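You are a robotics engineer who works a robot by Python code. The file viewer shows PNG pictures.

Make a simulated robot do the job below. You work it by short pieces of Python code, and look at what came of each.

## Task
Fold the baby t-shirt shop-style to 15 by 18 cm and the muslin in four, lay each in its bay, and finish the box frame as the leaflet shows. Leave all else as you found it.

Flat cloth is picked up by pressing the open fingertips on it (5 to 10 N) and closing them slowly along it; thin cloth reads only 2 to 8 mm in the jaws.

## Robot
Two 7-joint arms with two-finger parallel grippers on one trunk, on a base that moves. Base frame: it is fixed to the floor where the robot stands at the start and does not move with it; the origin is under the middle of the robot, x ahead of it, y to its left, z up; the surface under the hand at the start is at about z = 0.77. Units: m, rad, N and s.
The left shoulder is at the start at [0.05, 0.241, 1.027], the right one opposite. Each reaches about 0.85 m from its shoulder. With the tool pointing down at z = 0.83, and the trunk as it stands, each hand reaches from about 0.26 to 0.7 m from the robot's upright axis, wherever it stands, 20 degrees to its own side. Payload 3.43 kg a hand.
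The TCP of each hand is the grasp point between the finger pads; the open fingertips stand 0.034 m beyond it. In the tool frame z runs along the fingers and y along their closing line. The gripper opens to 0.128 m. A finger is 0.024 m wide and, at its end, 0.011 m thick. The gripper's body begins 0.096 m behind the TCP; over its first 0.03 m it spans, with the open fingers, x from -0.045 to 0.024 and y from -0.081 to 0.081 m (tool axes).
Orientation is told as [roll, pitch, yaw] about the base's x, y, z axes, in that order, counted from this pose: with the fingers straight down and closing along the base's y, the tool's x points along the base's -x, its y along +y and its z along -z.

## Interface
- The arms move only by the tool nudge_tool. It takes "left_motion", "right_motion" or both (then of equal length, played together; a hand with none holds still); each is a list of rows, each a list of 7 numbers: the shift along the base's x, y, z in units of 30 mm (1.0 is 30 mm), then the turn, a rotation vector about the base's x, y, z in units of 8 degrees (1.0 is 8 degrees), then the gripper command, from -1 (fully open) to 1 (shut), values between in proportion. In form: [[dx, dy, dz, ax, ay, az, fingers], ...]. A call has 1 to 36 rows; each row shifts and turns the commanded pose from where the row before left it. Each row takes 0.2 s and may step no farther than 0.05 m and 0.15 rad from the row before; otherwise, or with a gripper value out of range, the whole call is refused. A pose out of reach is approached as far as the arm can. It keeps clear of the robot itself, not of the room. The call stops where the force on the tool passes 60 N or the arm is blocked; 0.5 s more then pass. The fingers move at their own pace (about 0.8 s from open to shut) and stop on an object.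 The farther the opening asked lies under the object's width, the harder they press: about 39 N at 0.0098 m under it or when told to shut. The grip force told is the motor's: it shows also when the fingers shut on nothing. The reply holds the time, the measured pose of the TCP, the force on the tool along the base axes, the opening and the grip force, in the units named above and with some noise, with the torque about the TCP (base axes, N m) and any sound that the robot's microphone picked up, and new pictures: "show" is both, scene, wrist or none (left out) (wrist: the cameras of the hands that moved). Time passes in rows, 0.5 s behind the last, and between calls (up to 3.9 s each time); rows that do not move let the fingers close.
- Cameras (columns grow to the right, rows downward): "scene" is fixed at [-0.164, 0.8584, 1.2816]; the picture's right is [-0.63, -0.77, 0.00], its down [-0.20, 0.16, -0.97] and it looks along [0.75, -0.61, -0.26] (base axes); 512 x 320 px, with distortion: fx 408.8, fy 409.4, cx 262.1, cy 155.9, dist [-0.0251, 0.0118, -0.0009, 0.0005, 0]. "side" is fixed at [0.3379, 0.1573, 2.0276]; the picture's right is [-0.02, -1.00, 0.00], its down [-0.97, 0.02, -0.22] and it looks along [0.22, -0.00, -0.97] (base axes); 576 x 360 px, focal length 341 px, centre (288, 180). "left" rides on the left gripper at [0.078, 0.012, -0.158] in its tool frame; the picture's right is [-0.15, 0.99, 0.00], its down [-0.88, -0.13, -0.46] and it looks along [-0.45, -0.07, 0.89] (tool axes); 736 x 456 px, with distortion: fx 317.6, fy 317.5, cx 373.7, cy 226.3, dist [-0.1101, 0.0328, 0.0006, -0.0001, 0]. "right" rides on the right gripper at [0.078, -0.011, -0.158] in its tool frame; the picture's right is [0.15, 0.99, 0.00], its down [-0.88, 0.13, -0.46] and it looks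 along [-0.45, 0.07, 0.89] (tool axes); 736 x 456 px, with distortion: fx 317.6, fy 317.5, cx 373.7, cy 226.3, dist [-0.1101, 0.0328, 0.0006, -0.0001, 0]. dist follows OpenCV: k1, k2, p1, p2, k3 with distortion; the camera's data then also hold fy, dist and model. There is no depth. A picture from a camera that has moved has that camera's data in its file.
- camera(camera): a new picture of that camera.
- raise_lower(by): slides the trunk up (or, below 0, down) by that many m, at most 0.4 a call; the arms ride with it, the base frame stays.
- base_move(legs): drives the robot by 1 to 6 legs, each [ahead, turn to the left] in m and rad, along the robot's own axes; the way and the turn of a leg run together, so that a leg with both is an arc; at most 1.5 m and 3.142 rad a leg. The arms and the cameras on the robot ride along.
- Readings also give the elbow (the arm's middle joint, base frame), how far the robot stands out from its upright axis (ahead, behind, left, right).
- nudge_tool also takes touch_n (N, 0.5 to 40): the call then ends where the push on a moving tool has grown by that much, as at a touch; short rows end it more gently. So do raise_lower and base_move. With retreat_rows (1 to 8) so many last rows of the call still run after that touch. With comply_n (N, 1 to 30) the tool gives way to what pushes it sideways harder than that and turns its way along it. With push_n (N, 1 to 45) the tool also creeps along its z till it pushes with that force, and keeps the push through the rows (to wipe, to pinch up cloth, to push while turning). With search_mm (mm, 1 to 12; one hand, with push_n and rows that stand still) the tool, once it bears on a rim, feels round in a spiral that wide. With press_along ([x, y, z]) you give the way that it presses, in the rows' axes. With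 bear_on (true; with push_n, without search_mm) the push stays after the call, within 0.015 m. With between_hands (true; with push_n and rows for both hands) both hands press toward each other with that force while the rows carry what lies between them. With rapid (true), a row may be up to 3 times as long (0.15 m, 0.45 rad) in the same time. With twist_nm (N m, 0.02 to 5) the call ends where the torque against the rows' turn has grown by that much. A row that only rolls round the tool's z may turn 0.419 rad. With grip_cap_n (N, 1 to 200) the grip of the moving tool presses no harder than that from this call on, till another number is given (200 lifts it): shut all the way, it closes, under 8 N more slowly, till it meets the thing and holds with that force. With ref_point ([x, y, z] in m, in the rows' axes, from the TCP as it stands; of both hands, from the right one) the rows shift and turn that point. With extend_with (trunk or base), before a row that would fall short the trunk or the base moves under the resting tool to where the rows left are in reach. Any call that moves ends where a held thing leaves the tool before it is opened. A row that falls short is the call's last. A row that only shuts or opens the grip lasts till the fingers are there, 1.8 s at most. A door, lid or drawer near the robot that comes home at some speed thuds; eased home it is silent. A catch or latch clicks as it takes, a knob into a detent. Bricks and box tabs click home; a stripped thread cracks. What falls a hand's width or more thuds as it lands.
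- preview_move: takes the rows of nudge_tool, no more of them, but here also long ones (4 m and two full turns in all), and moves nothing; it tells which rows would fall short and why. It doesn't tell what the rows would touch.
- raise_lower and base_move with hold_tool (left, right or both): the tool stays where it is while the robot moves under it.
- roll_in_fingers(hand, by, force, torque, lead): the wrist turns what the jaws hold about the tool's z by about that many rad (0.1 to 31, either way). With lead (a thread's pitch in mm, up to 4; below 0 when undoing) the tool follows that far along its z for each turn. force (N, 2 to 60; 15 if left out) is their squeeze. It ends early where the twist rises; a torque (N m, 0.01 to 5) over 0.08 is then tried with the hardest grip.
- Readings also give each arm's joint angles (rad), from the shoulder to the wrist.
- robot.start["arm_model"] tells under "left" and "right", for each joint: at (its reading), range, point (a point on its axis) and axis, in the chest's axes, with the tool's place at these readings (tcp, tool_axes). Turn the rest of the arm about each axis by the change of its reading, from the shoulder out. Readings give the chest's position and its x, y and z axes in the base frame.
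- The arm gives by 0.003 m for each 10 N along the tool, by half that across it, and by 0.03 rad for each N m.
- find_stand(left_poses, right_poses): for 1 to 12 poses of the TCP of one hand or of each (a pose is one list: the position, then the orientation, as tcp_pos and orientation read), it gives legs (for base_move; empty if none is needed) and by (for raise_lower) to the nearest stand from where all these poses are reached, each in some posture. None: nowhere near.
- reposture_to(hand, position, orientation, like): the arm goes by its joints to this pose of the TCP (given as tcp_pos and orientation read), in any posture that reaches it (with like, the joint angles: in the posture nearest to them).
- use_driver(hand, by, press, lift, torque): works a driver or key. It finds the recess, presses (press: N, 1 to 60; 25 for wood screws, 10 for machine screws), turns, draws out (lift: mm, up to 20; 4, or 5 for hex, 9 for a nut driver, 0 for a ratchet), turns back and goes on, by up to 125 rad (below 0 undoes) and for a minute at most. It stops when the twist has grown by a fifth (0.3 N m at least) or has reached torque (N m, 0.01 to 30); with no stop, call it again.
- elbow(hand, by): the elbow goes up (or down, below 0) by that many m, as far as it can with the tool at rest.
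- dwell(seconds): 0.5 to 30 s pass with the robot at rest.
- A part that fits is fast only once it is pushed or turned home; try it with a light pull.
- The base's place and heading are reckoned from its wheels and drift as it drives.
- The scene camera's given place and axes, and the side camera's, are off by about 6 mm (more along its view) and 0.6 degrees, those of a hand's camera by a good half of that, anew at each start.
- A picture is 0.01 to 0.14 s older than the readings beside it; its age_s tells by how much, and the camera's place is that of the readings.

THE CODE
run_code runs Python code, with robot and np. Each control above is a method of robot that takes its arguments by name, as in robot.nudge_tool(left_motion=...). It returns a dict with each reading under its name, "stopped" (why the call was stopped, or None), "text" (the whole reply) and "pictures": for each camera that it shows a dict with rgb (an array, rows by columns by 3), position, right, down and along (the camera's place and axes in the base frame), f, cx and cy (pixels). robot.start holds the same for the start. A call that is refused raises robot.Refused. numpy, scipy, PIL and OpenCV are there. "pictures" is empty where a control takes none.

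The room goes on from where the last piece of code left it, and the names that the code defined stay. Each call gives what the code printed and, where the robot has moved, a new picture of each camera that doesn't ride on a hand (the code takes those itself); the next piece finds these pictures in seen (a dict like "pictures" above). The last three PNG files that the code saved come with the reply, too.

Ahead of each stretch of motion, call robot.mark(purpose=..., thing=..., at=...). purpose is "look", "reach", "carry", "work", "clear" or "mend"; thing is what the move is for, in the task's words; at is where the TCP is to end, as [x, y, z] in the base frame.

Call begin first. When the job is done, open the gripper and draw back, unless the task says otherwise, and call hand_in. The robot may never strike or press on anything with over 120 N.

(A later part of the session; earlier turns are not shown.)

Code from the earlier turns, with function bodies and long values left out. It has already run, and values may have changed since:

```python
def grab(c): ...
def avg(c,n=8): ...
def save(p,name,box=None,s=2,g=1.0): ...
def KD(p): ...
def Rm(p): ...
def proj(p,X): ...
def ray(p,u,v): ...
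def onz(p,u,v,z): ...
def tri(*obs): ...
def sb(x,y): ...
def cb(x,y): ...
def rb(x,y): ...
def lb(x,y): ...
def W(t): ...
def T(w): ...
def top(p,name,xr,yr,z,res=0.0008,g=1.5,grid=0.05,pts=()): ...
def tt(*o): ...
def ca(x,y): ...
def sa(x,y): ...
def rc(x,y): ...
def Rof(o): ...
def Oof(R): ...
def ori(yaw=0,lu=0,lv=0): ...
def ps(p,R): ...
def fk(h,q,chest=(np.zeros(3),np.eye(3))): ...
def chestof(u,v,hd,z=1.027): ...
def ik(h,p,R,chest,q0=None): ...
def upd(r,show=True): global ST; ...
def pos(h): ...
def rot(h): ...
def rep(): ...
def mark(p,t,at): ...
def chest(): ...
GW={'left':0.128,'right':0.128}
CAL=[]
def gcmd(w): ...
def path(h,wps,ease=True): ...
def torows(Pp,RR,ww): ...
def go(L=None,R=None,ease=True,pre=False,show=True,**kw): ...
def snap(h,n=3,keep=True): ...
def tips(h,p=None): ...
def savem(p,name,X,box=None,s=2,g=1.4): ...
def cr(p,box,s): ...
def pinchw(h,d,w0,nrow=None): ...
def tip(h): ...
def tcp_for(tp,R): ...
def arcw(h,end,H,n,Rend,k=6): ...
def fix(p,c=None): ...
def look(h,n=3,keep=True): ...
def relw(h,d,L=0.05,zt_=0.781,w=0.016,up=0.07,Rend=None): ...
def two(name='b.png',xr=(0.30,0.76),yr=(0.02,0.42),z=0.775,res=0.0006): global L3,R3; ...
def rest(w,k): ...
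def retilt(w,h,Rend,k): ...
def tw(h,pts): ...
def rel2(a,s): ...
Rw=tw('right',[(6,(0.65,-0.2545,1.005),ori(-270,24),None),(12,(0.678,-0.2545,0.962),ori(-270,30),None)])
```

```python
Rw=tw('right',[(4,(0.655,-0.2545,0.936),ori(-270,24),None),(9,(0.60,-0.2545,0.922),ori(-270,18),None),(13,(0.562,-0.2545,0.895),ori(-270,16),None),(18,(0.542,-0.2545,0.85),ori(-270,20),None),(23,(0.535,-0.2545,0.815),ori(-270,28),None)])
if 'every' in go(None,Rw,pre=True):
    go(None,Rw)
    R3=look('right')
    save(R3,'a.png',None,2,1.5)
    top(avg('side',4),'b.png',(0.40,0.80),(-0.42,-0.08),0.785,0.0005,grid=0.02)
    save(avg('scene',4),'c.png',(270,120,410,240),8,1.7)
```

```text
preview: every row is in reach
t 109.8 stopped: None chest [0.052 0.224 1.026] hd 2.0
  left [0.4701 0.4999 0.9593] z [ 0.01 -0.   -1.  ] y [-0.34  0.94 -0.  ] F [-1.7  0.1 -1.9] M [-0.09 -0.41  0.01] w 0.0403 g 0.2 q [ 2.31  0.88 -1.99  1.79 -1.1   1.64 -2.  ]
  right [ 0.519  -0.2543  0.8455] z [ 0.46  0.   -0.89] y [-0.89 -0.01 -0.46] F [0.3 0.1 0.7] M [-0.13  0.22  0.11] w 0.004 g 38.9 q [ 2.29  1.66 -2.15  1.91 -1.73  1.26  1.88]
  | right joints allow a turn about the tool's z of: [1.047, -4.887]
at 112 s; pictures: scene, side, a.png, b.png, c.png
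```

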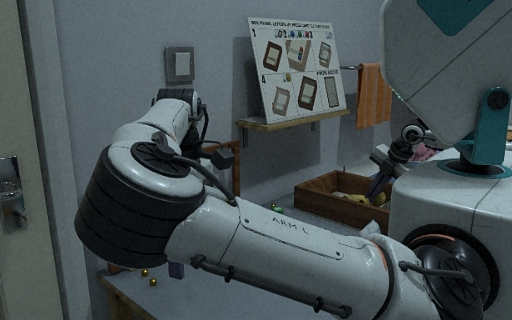

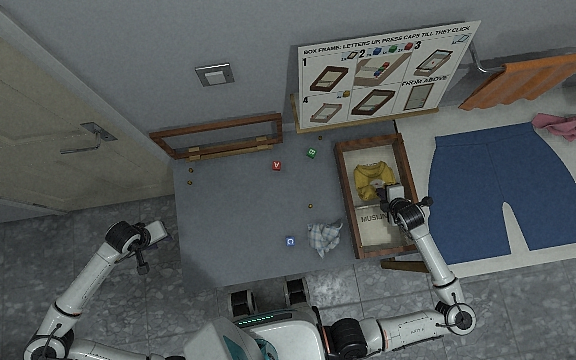

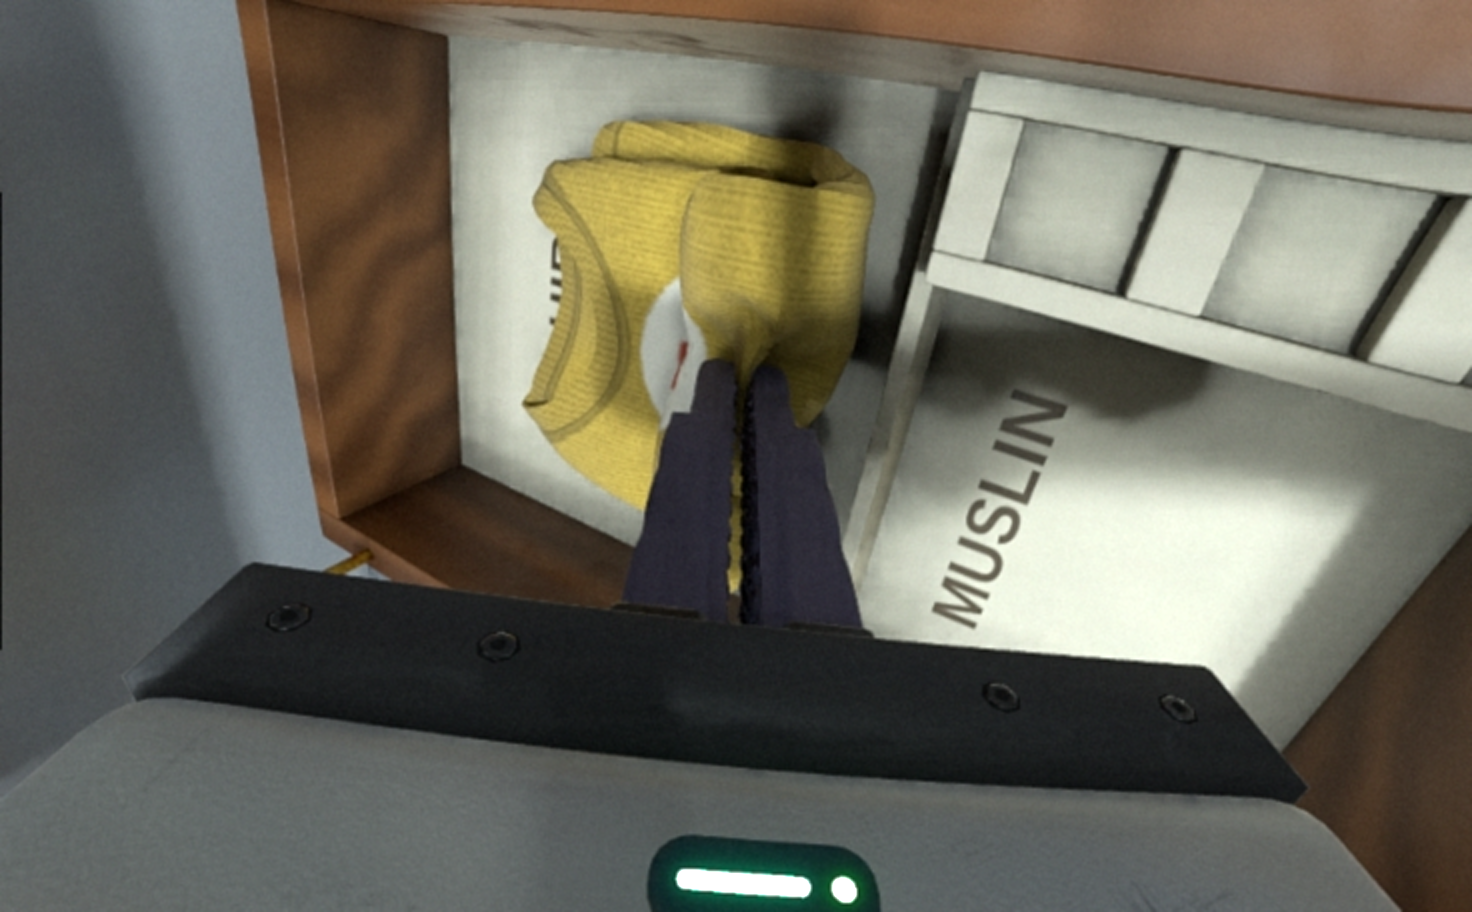

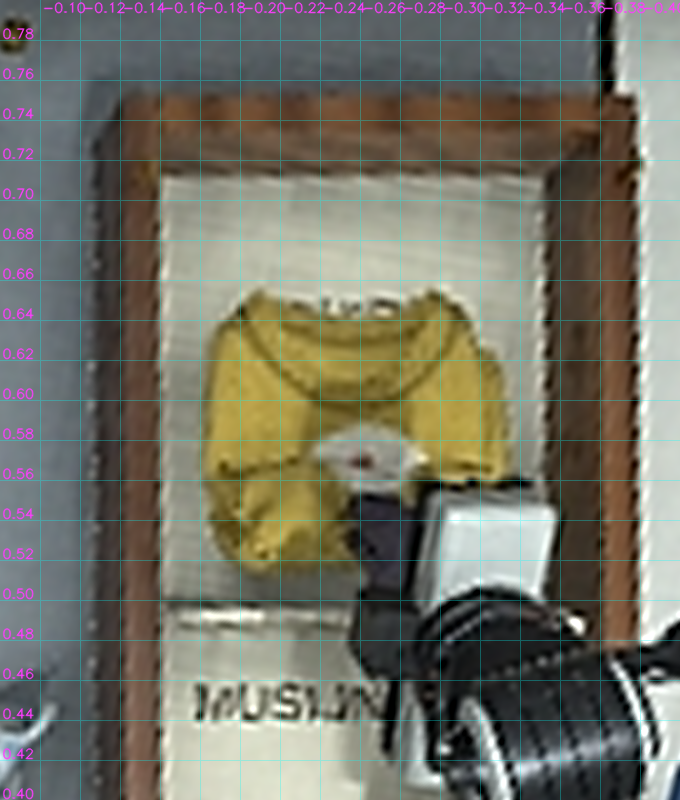

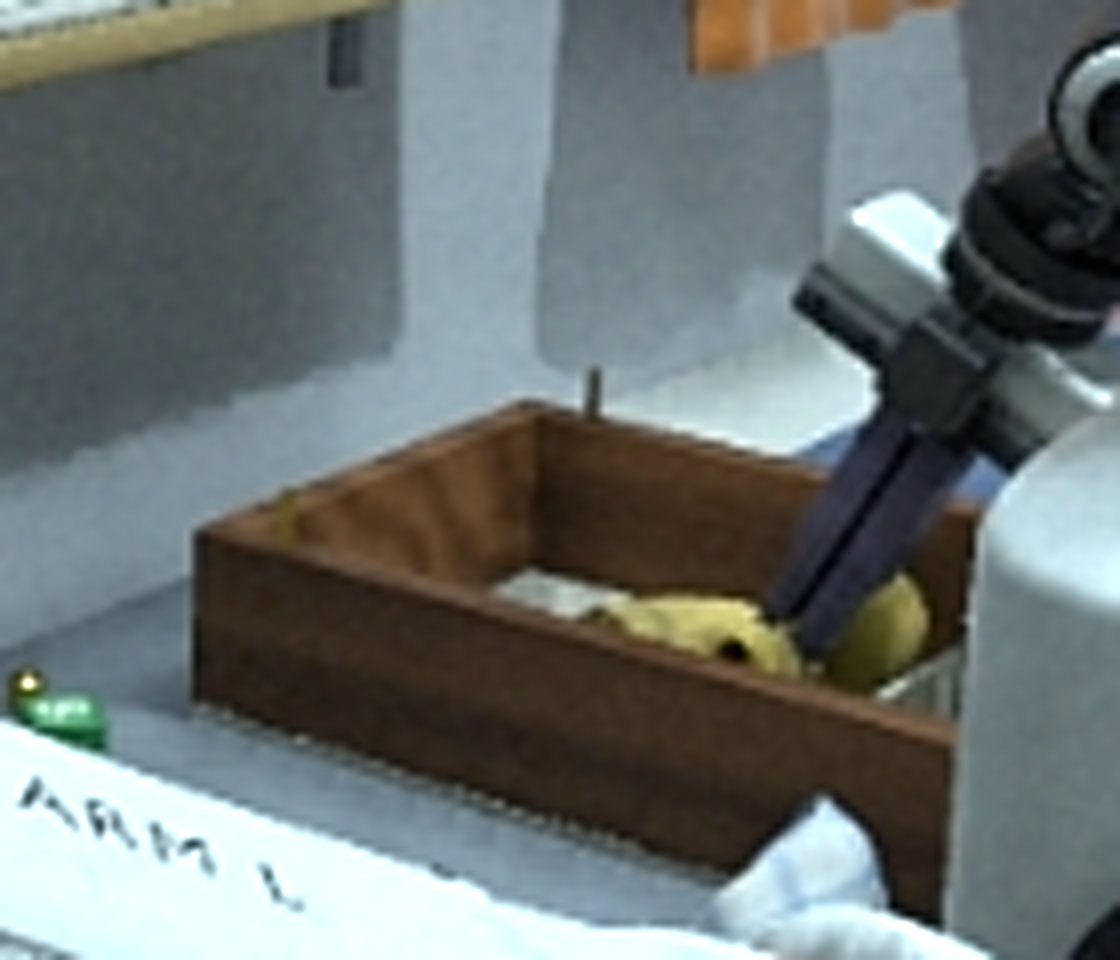

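```python
RS=[p for p in CAL if p['hand']=='right']
print([ (i,T(p['tcp']).round(3).tolist()) for i,p in enumerate(RS)][-5:])
A,B,C=[fix(p) for p in RS[-3:]]
def h2(p,x,y): return (p,(x+.5)/2-.5,(y+.5)/2-.5)
print('divider left end top',tt(h2(A,1000,469),h2(B,1181,637)))
print('cube shelf far-left top',tt(h2(A,1089,247),h2(B,1379,340),h2(C,926,279)))
print('floor far-right corner',tt(h2(A,752,99),h2(B,878,110),h2(C,447,37)))
print('rim far-right outer',tt(h2(A,697,58),h2(B,797,49)))
print('letter N corner',tt(h2(A,1124,303),h2(B,1417,421),h2(C,1068,403)))
top(C,'a.png',(0.44,0.76),(-0.40,-0.10),0.79,0.0004,grid=0.02)
```

```text
[(13, [0.639, 0.206, 0.829]), (14, [0.676, 0.179, 0.921]), (15, [0.616, -0.254, 1.092]), (16, [0.661, -0.255, 0.991]), (17, [0.519, -0.254, 0.846])]
divider left end top (array([ 0.4912, -0.1497,  0.8194]), [0.0001, 0.0001])
cube shelf far-left top (array([ 0.4853, -0.3053,  0.8236]), [0.0005, 0.0006, 0.0002])
floor far-right corner (array([ 0.7183, -0.355 ,  0.777 ]), [0.0008, 0.0011, 0.0018])
rim far-right outer (array([ 0.7292, -0.3691,  0.8606]), [0.0003, 0.0003])
letter N corner (array([ 0.4395, -0.2715,  0.7729]), [0.0008, 0.0005, 0.0003])
at 112 s; pictures: a.png
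```

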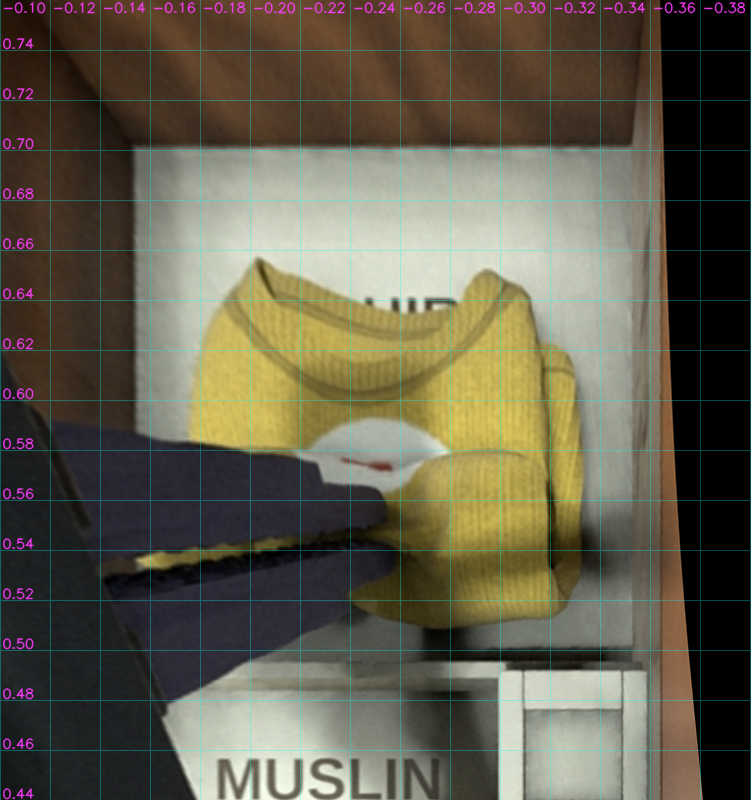

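```python
Rw=tw('right',[(6,(0.506,-0.2545,0.838),ori(-270,42),None),(7,(0.506,-0.2545,0.839),ori(-270,42),0.016),(10,(0.505,-0.2545,0.841),ori(-270,42),0.016),(14,(0.485,-0.2545,0.875),ori(-270,36),0.016),(20,(0.55,-0.2545,0.885),ori(-270,18),0.016)])
if 'every' in go(None,Rw,pre=True):
    go(None,Rw)
    R3=look('right')
    save(R3,'a.png',None,2,1.5)
    top(R3,'b.png',(0.44,0.76),(-0.40,-0.10),0.79,0.0004,grid=0.02)
    save(avg('scene',4),'c.png',(270,120,410,240),8,1.7)
```

```text
preview: every row is in reach
t 120.6 stopped: None chest [0.052 0.224 1.027] hd 2.0
  left [0.4701 0.4998 0.9594] z [ 0.01 -0.   -1.  ] y [-0.34  0.94 -0.  ] F [-1.   0.9 -2.7] M [-0.24 -0.3  -0.05] w 0.0403 g 0.0 q [ 2.31  0.88 -1.99  1.79 -1.1   1.64 -2.  ]
  right [ 0.5394 -0.2536  0.917 ] z [ 0.31 -0.   -0.95] y [-0.95  0.   -0.31] F [-0.4 -0.4  0.6] M [-0.03  0.08  0.08] w 0.0158 g 0.1 q [ 2.22  1.4  -1.95  1.66 -1.53  1.52  1.85]
  | right joints allow a turn about the tool's z of: [1.047, -4.712]
at 121 s; pictures: scene, side, a.png, b.png, c.png
```

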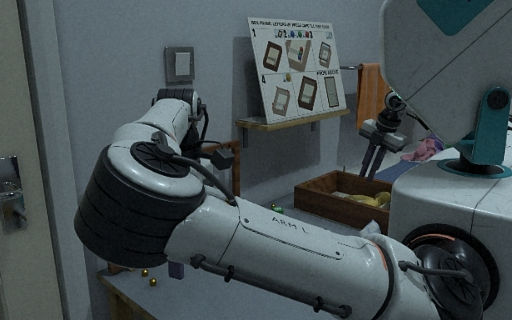

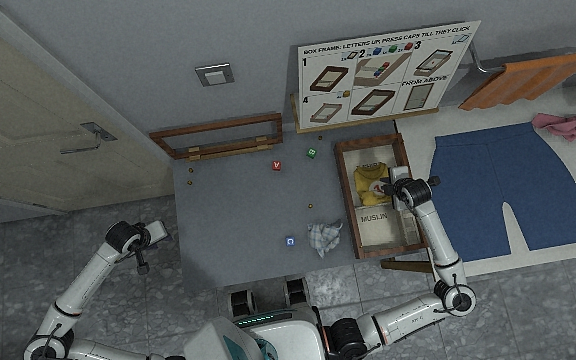

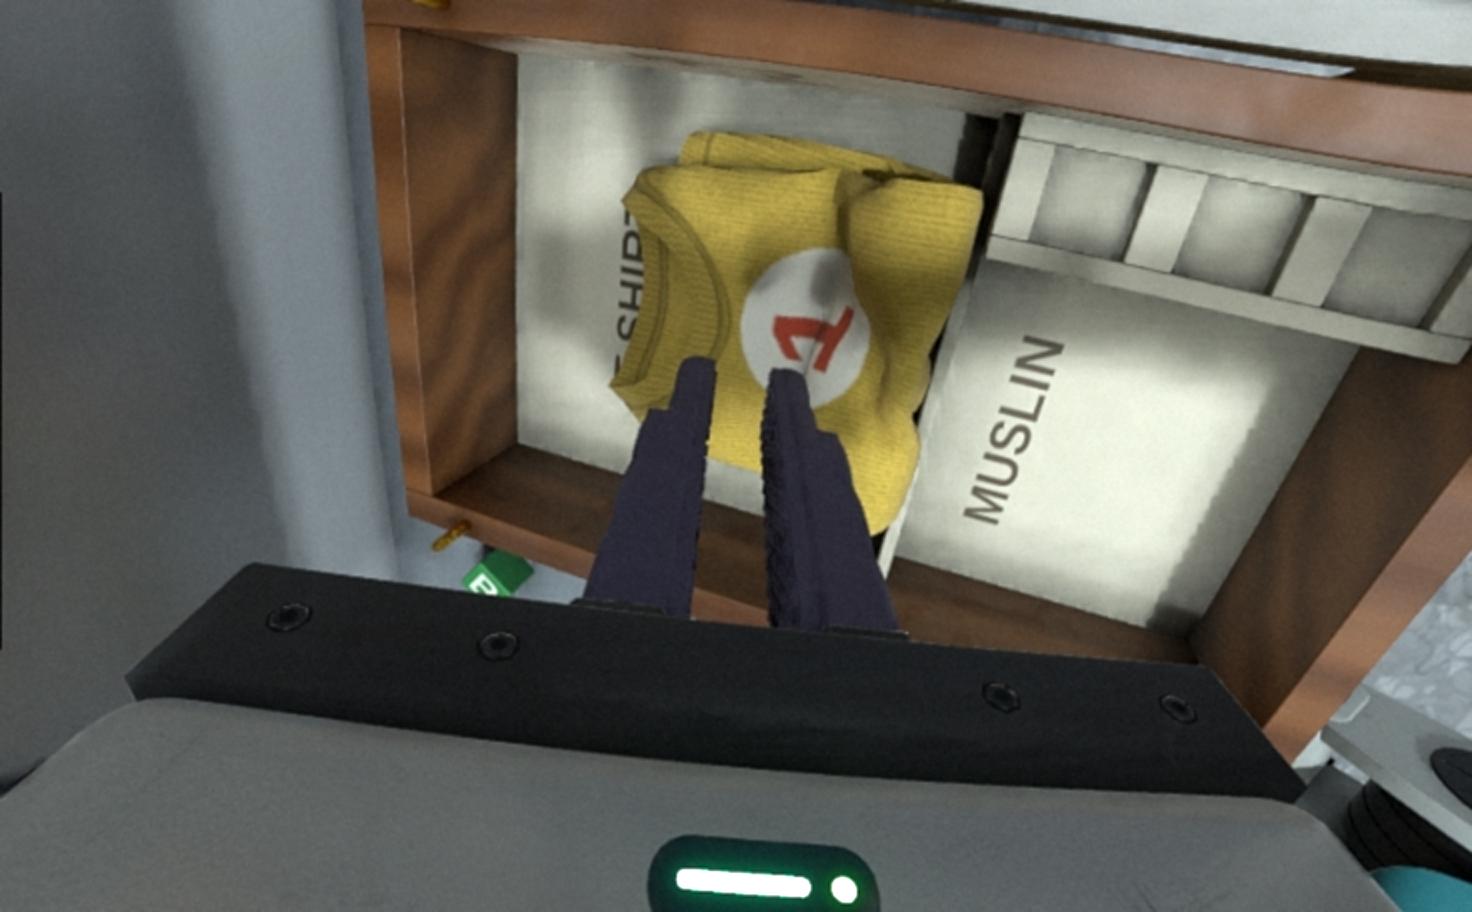

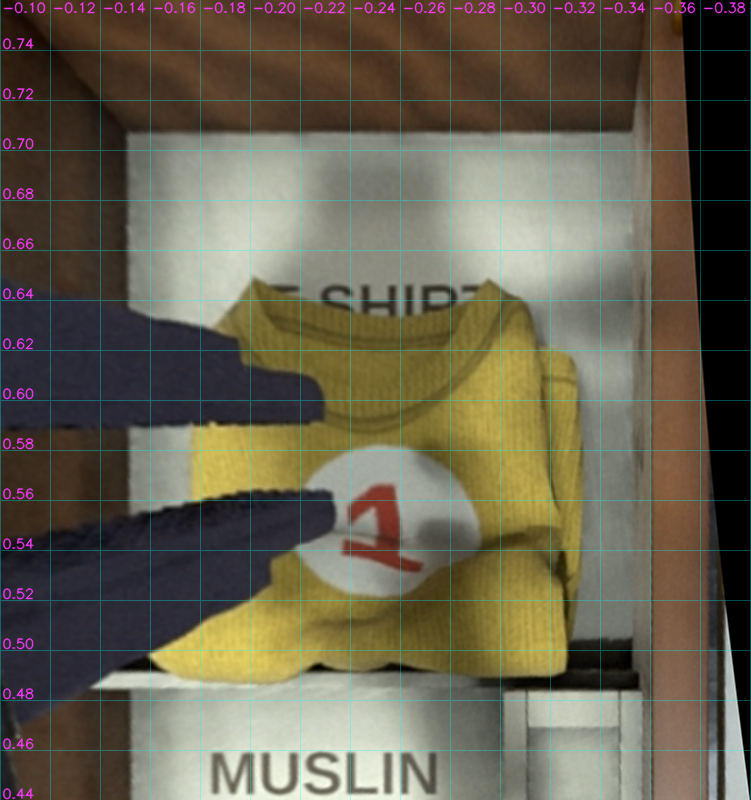

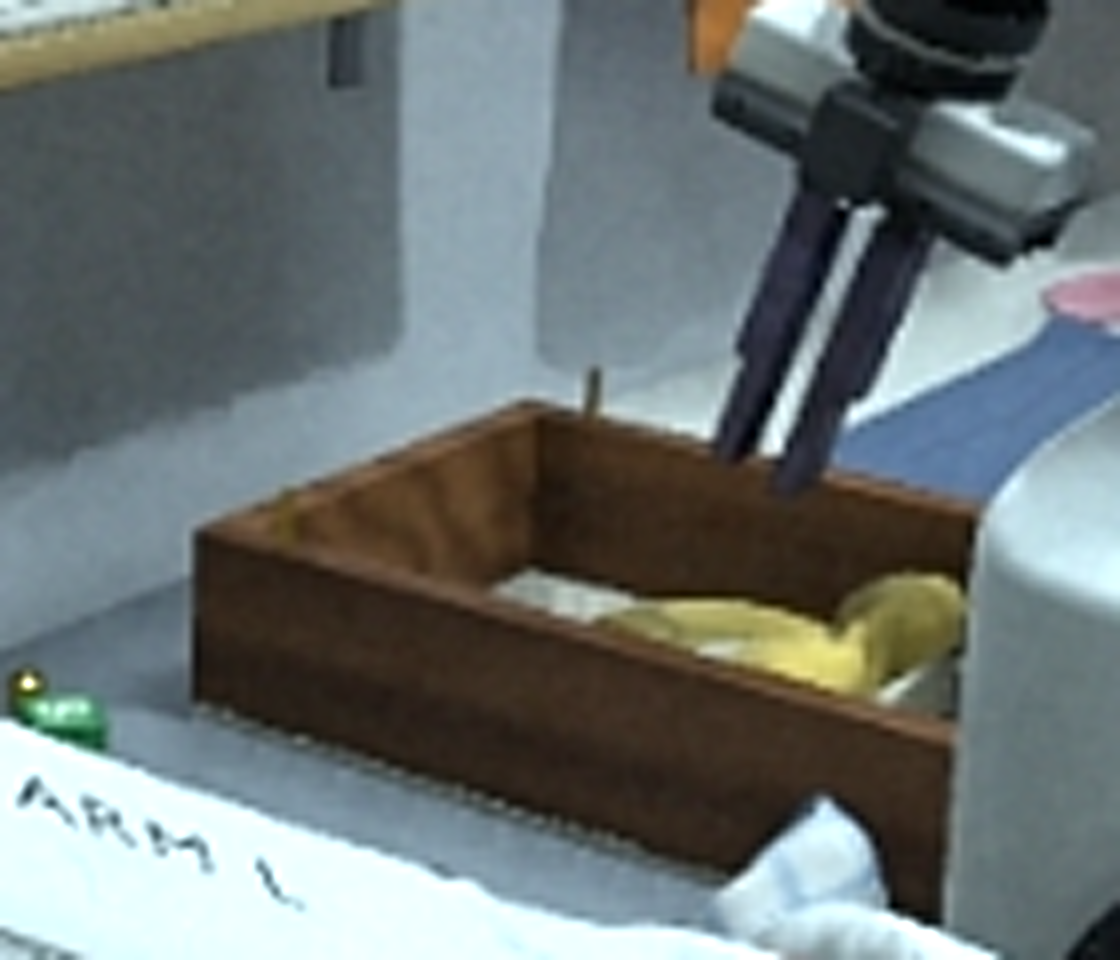

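```python
R1_=ori(-270,6)
mark('work','baby t-shirt, slide it into the middle of its bay',(0.62,-0.253,0.825))
go(None,tw('right',[(5,(0.572,-0.252,0.83),R1_,0.014),(9,(0.574,-0.252,0.795),R1_,None)]),show=False)
go(None,[(4,None,None,None)],ease=False,push_n=4,press_along=[0,0,-1])
p=pos('right')
go(None,[(12,p+[0.05,0,0],None,None)],ease=False,push_n=4,press_along=[0,0,-1])
R3=look('right')
save(R3,'a.png',None,2,1.5)
top(R3,'b.png',(0.44,0.76),(-0.40,-0.10),0.79,0.0004,grid=0.02)
save(avg('scene',4),'c.png',(270,120,410,240),8,1.7)
```

```text
t 124.3 stopped: None chest [0.052 0.224 1.028] hd 2.0
  left [0.47   0.4999 0.9593] z [ 0.01 -0.   -1.  ] y [-0.34  0.94 -0.  ] F [-1.1 -0.  -1.2] M [-0.02 -0.32 -0.07] w 0.0403 g 0.1 q [ 2.31  0.88 -1.99  1.79 -1.1   1.64 -2.  ]
  right [ 0.5699 -0.2529  0.8277] z [ 0.11  0.   -0.99] y [-0.99  0.   -0.11] F [ 0.6 -0.4  2.2] M [0.01 0.25 0.02] w 0.0119 g 0.4 q [ 2.    1.18 -2.06  1.38 -1.42  1.41  1.76]
  | right joints allow a turn about the tool's z of: [1.222, -4.712]
t 127.1 stopped: None chest [0.052 0.224 1.028] hd 2.0
  left [0.47   0.4999 0.9593] z [ 0.01 -0.   -1.  ] y [-0.34  0.94 -0.  ] F [-1.  -0.2 -1.3] M [-0.01 -0.31 -0.07] w 0.0403 g 0.1 q [ 2.31  0.88 -1.99  1.79 -1.1   1.64 -2.  ]
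  right [ 0.6196 -0.2529  0.8233] z [ 0.1   0.01 -0.99] y [-0.99  0.   -0.1 ] F [-0.1 -1.1  1.7] M [ 0.02  0.3  -0.04] w 0.014 g 0.1 q [ 1.89  1.   -2.02  1.1  -1.34  1.39  1.66]
  | right joints allow a turn about the tool's z of: [1.396, -4.538]
at 127 s; pictures: scene, side, a.png, b.png, c.png
```

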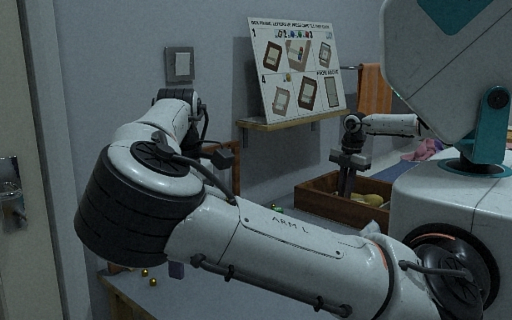

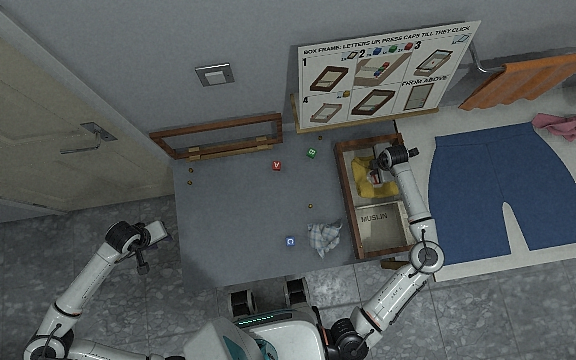

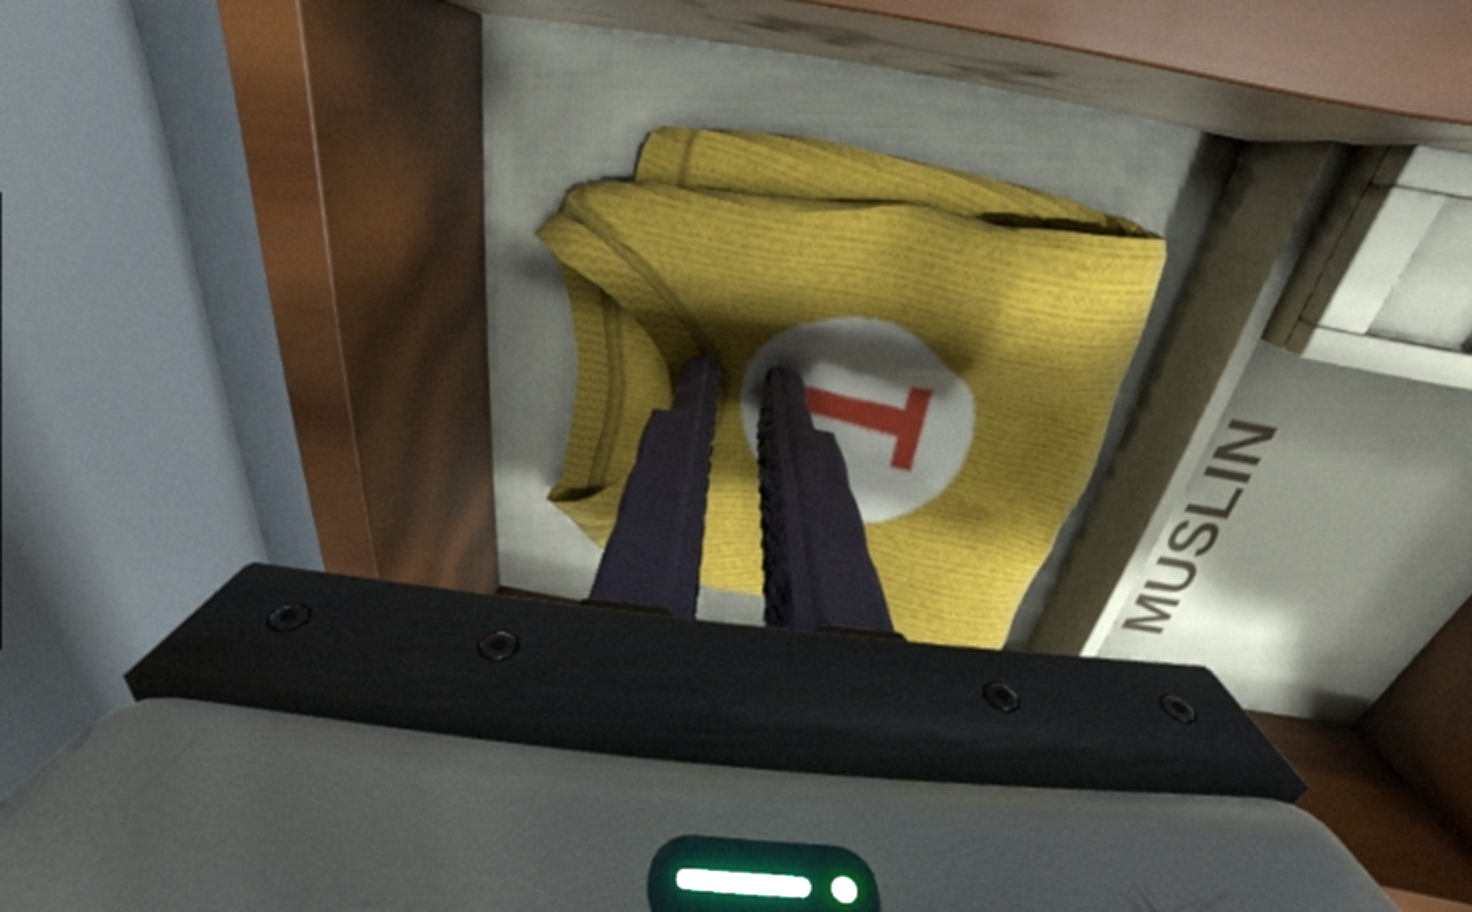

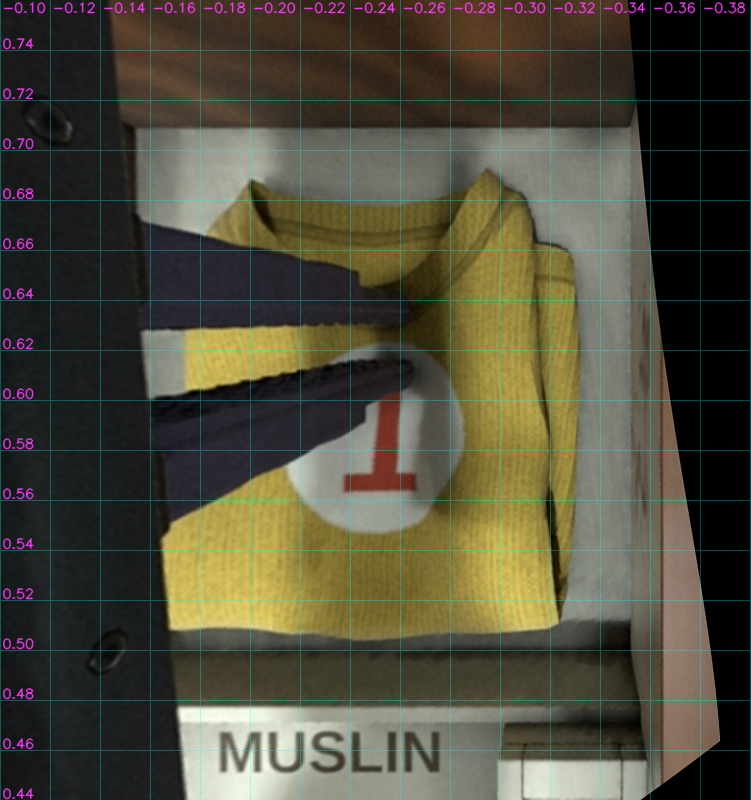

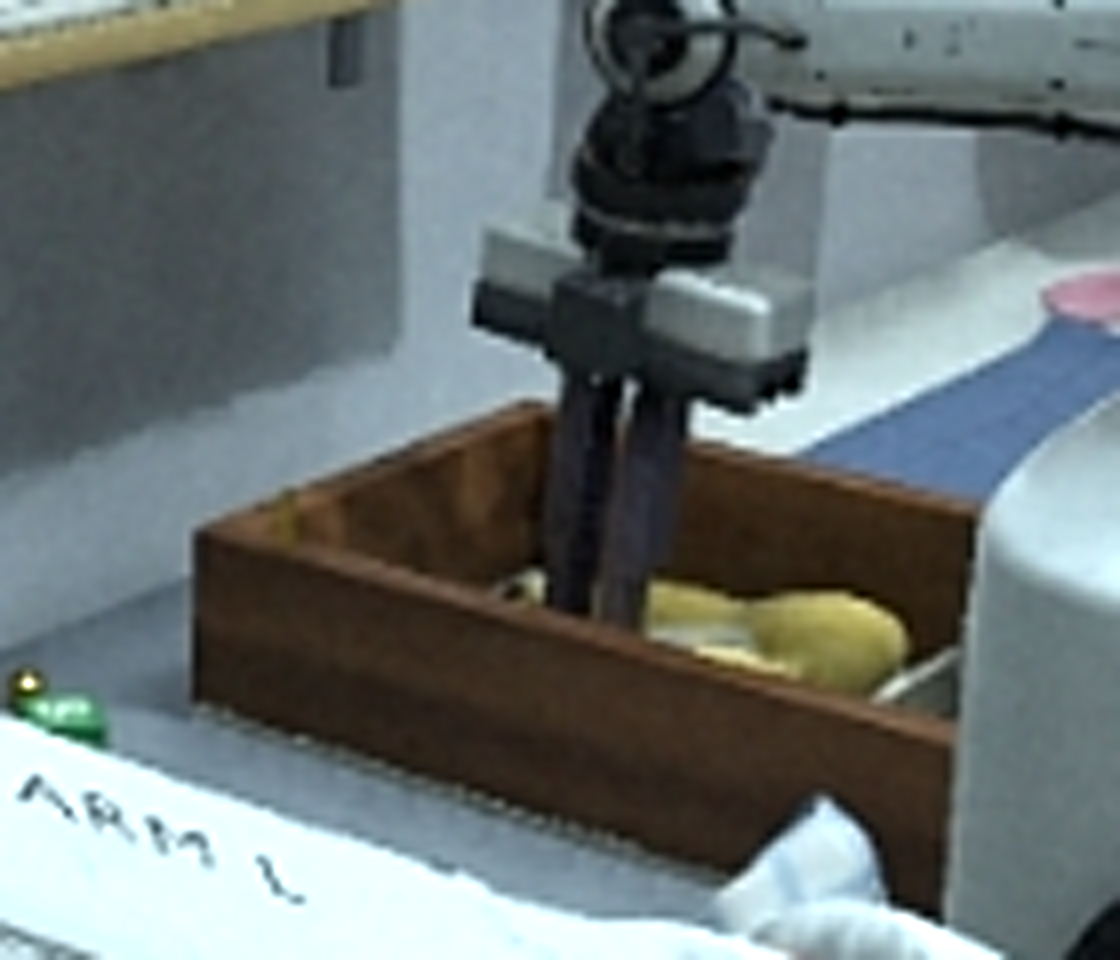

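```python
a=tip('right')
Rw=tw('right',[(4,a+[-0.003,0,0.045],ori(-268,6),0.014),(10,(0.58,-0.253,0.885),ori(-222,3),0.07),(16,(0.538,-0.250,0.865),ori(-180,0),0.092)])
if 'every' in go(None,Rw,pre=True):
    mark('work','baby t-shirt, pat the fold flat',(0.535,-0.25,0.825))
    go(None,Rw)
    R3=look('right')
    save(R3,'a.png',None,2,1.5)
    top(R3,'b.png',(0.44,0.76),(-0.40,-0.10),0.80,0.0004,grid=0.02)
    save(avg('scene',4),'c.png',(270,120,410,240),8,1.7)
```

```text
steps too long 0.013732996620760976 0.17077143576613893
preview: every row is in reach
steps too long 0.013732996620760976 0.17077143576613893
Traceback (most recent call last):
  File "code45", line 6, in <module>
    go(None,Rw)
    ~~^^^^^^^^^
  File "code11", line 40, in go
    r=robot.nudge_tool(**a,**kw); GW.update(wend)
Refused: row 7 steps farther than a row can; nothing moved
at 127 s; pictures: scene, side
```

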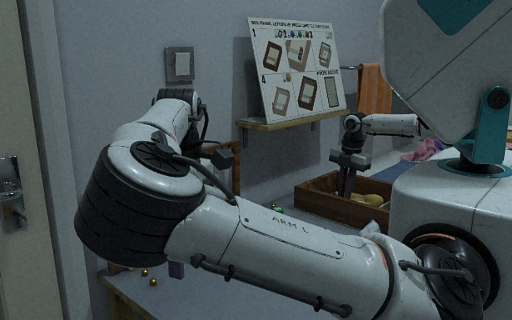

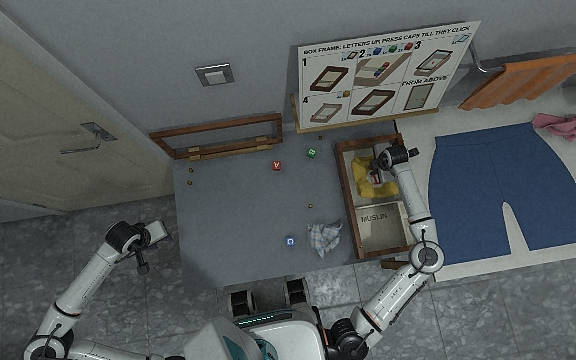

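```python
def stepmax(h,w,ease):
    Pp,RR,ww=path(h,w,ease)
    return max(np.linalg.norm(np.diff(Pp,axis=0),axis=1).max()/0.0495,(RR[1:]*RR[:-1].inv()).magnitude().max()/0.149)
def go(L=None,R=None,ease=True,pre=False,show=True,**kw):
    ws={h:w for h,w in(('left',L),('right',R)) if w is not None}; sc=1.0; cur=ws
    while max(stepmax(h,w,ease) for h,w in cur.items())>1:
        sc+=0.04; cur={h:[(int(np.ceil(k*sc)),a,b,c) for k,a,b,c in w] for h,w in ws.items()}
    a={}; wend={}
    for h,w in cur.items():
        pp=path(h,w,ease); a[h+'_motion']=torows(*pp); wend[h]=pp[2][-1]
    if pre:
        t=robot.preview_move(**a)['text']; print('preview (%d rows):'%len(list(a.values())[0]),t); return t
    r=robot.nudge_tool(**a,**kw); GW.update(wend)
    return upd(r,show)
if 'every' in go(None,Rw,pre=True):
    go(None,Rw)
    R3=look('right')
    save(R3,'a.png',None,2,1.5)
    top(R3,'b.png',(0.44,0.76),(-0.40,-0.10),0.80,0.0004,grid=0.02)
    save(avg('scene',4),'c.png',(270,120,410,240),8,1.7)
```

```text
preview (19 rows): every row is in reach
t 131.3 stopped: None chest [0.052 0.224 1.027] hd 2.0
  left [0.4701 0.4999 0.9593] z [ 0.01 -0.   -1.  ] y [-0.34  0.94 -0.  ] F [-1.5 -1.1 -1.3] M [ 0.11 -0.37  0.05] w 0.0403 g 0.0 q [ 2.31  0.88 -1.99  1.79 -1.1   1.64 -2.  ]
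  right [ 0.5384 -0.2502  0.8985] z [ 0.01  0.   -1.  ] y [-0. -1. -0.] F [0.7 1.6 2.2] M [-0.31  0.09  0.07] w 0.0925 g 0.1 q [ 2.09  1.18 -1.94  1.36 -1.4   1.71  0.2 ]
  | right joints allow a turn about the tool's z of: [2.793, -3.142]
at 131 s; pictures: scene, side, a.png, b.png, c.png
```

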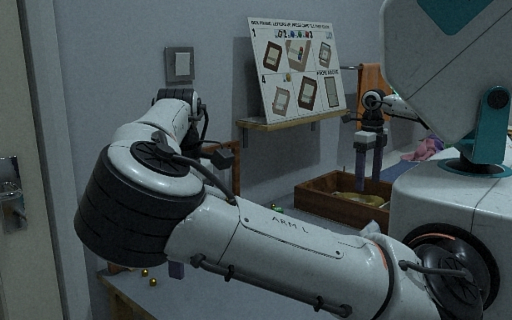

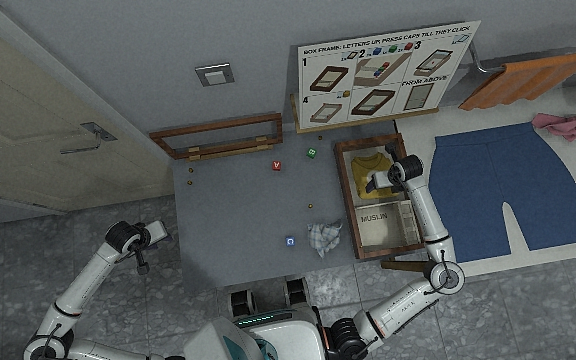

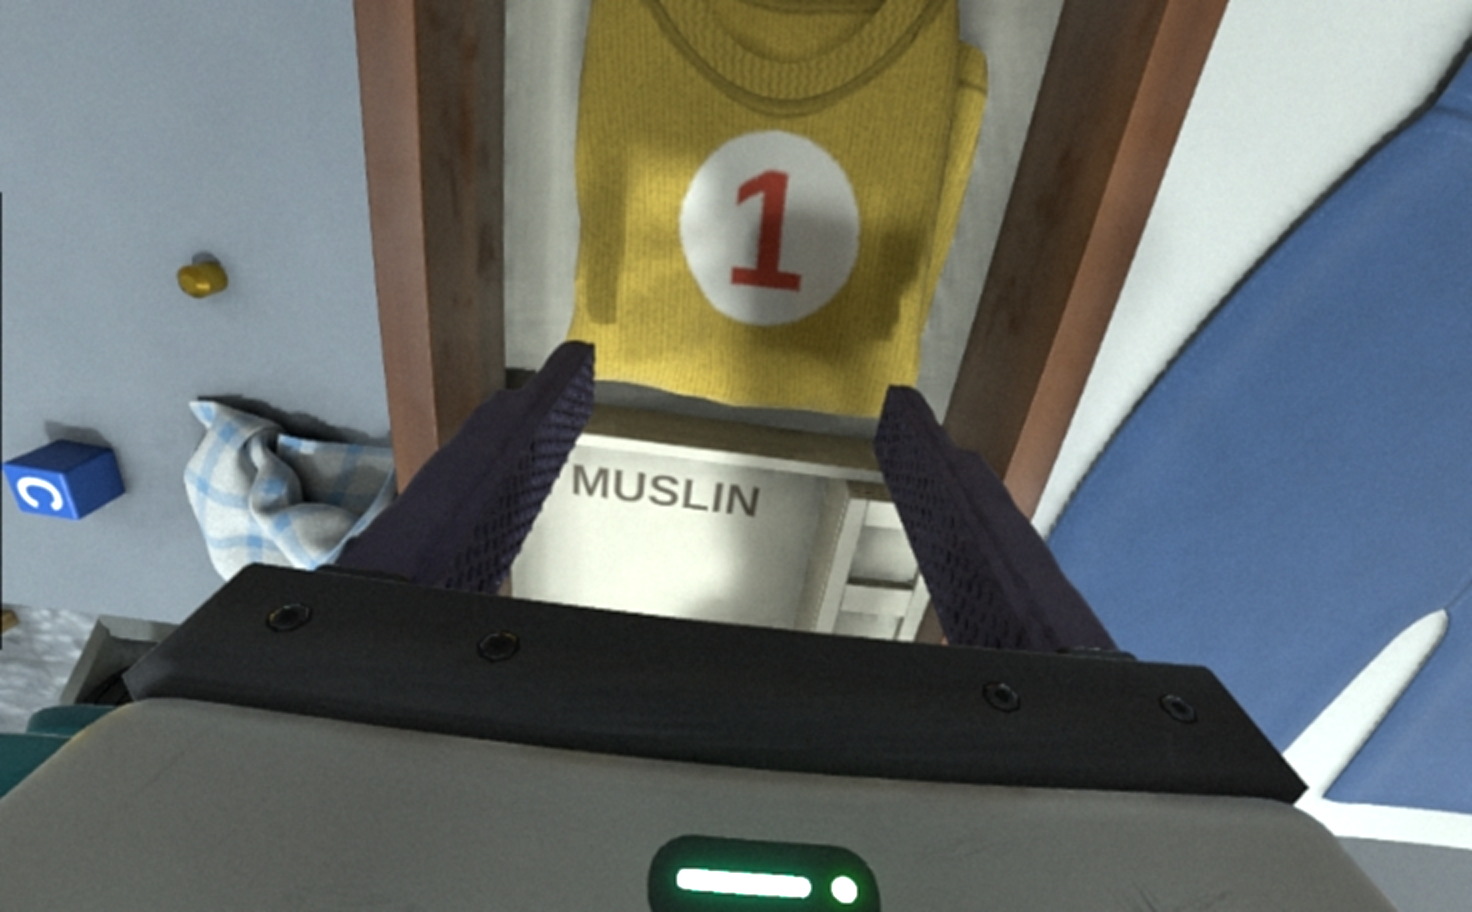

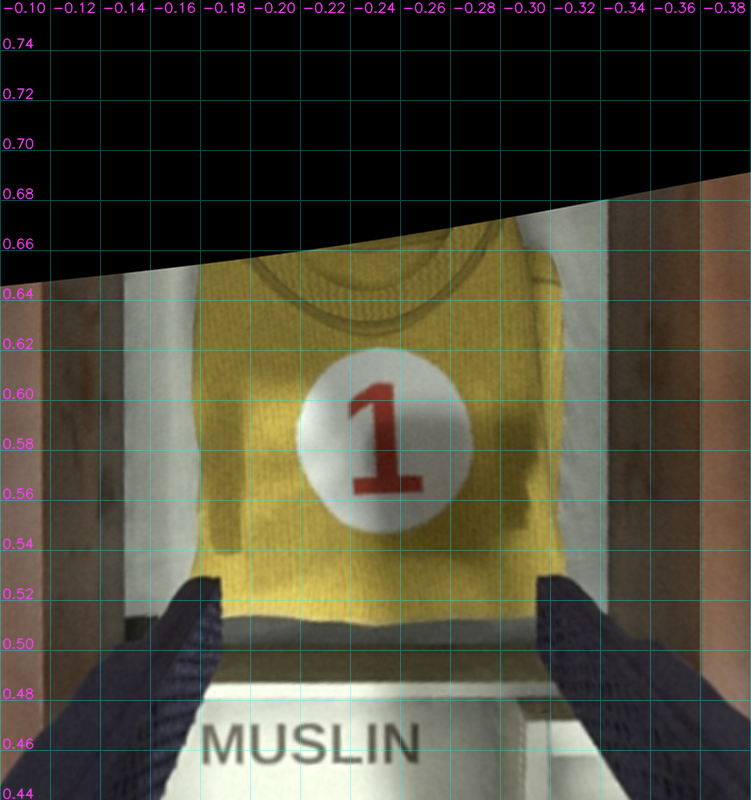

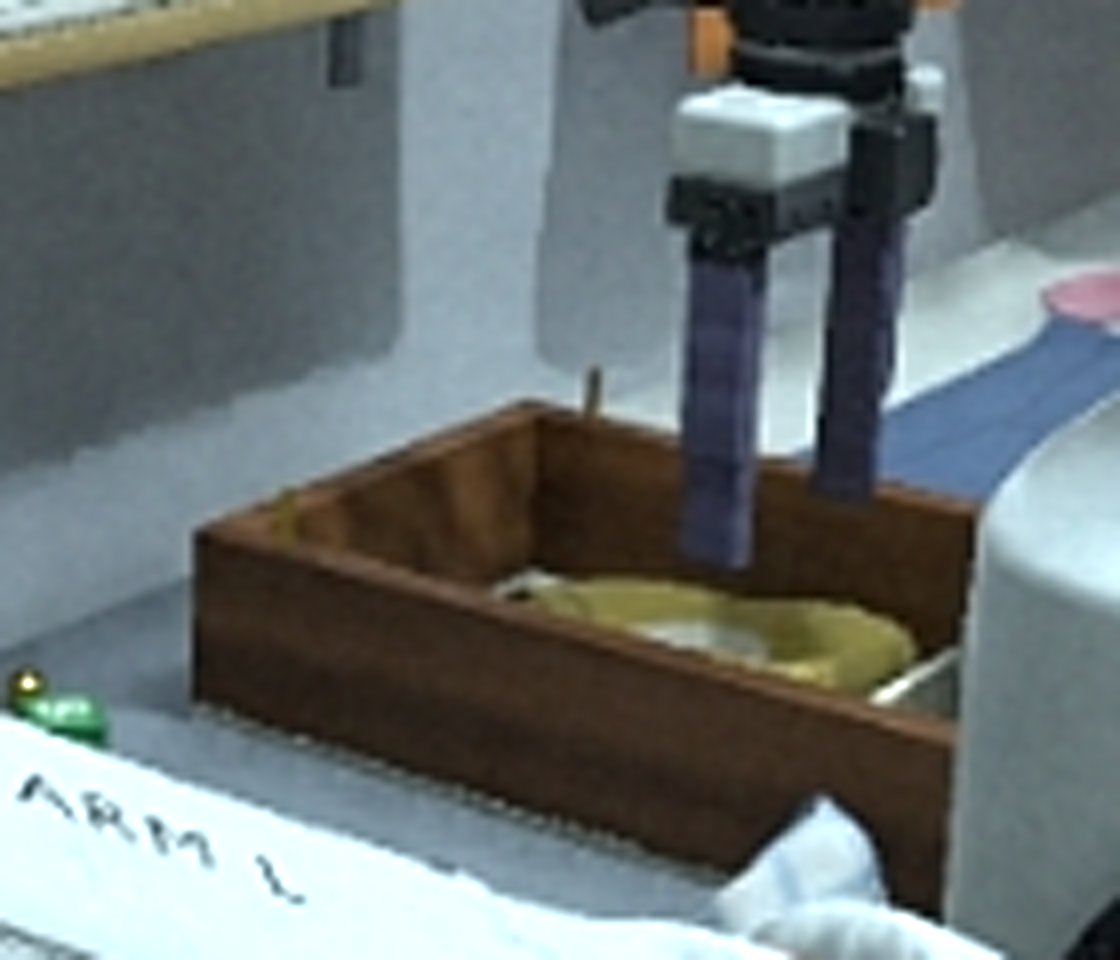

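```python
go(None,tw('right',[(8,(0.531,-0.251,0.793),ori(-180),None)]),show=False)
go(None,[(5,None,None,None)],ease=False,push_n=8)
Rw=tw('right',[(5,(0.533,-0.251,0.86),ori(-180),None),(9,(0.52,-0.21,0.915),ori(-160),0.07),(18,(0.47,-0.06,0.92),ori(-90),0.05)])
if 'every' in go(None,Rw,pre=True):
    mark('reach','muslin',(0.46,0.0,0.81))
    go(None,Rw)
    R3=look('right')
    save(R3,'a.png',None,2,1.5)
    top(avg('side',8),'b.png',(0.44,0.76),(-0.40,-0.10),0.795,0.0004,grid=0.02)
    save(avg('scene',4),'c.png',(270,160,410,280),8,1.7)
```

```text
t 134.6 stopped: None chest [0.051 0.224 1.028] hd 2.0
  left [0.4699 0.5    0.9593] z [ 0.01 -0.   -1.  ] y [-0.34  0.94 -0.  ] F [-1.5 -1.2 -1.4] M [ 0.12 -0.37  0.05] w 0.0403 g 0.0 q [ 2.31  0.88 -1.99  1.79 -1.1   1.64 -2.  ]
  right [ 0.5311 -0.2505  0.8219] z [-0. -0. -1.] y [-0. -1.  0.] F [-0.4 -0.1  5.3] M [0.07 0.09 0.03] w 0.0925 g 0.0 q [ 1.95  1.24 -1.97  1.45 -1.45  1.54  0.22]
  | right joints allow a turn about the tool's z of: [2.793, -3.142]
preview (22 rows): every row is in reach
t 139.6 stopped: None chest [0.052 0.224 1.028] hd 2.0
  left [0.4701 0.4999 0.9593] z [ 0.01 -0.   -1.  ] y [-0.34  0.94 -0.  ] F [-1.7 -1.5 -0.8] M [ 0.21 -0.41  0.05] w 0.0403 g 0.1 q [ 2.31  0.88 -1.99  1.79 -1.1   1.64 -2.  ]
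  right [ 0.4706 -0.0596  0.952 ] z [-0. -0. -1.] y [ 1. -0. -0.] F [ 0.8 -2.9  1.3] M [ 0.53  0.33 -0.06] w 0.0515 g 0.0 q [ 2.1   1.05 -1.72  1.86 -1.22  1.81 -0.7 ]
  | right joints allow a turn about the tool's z of: [3.84, -2.269]
at 140 s; pictures: scene, side, a.png, b.png, c.png
```

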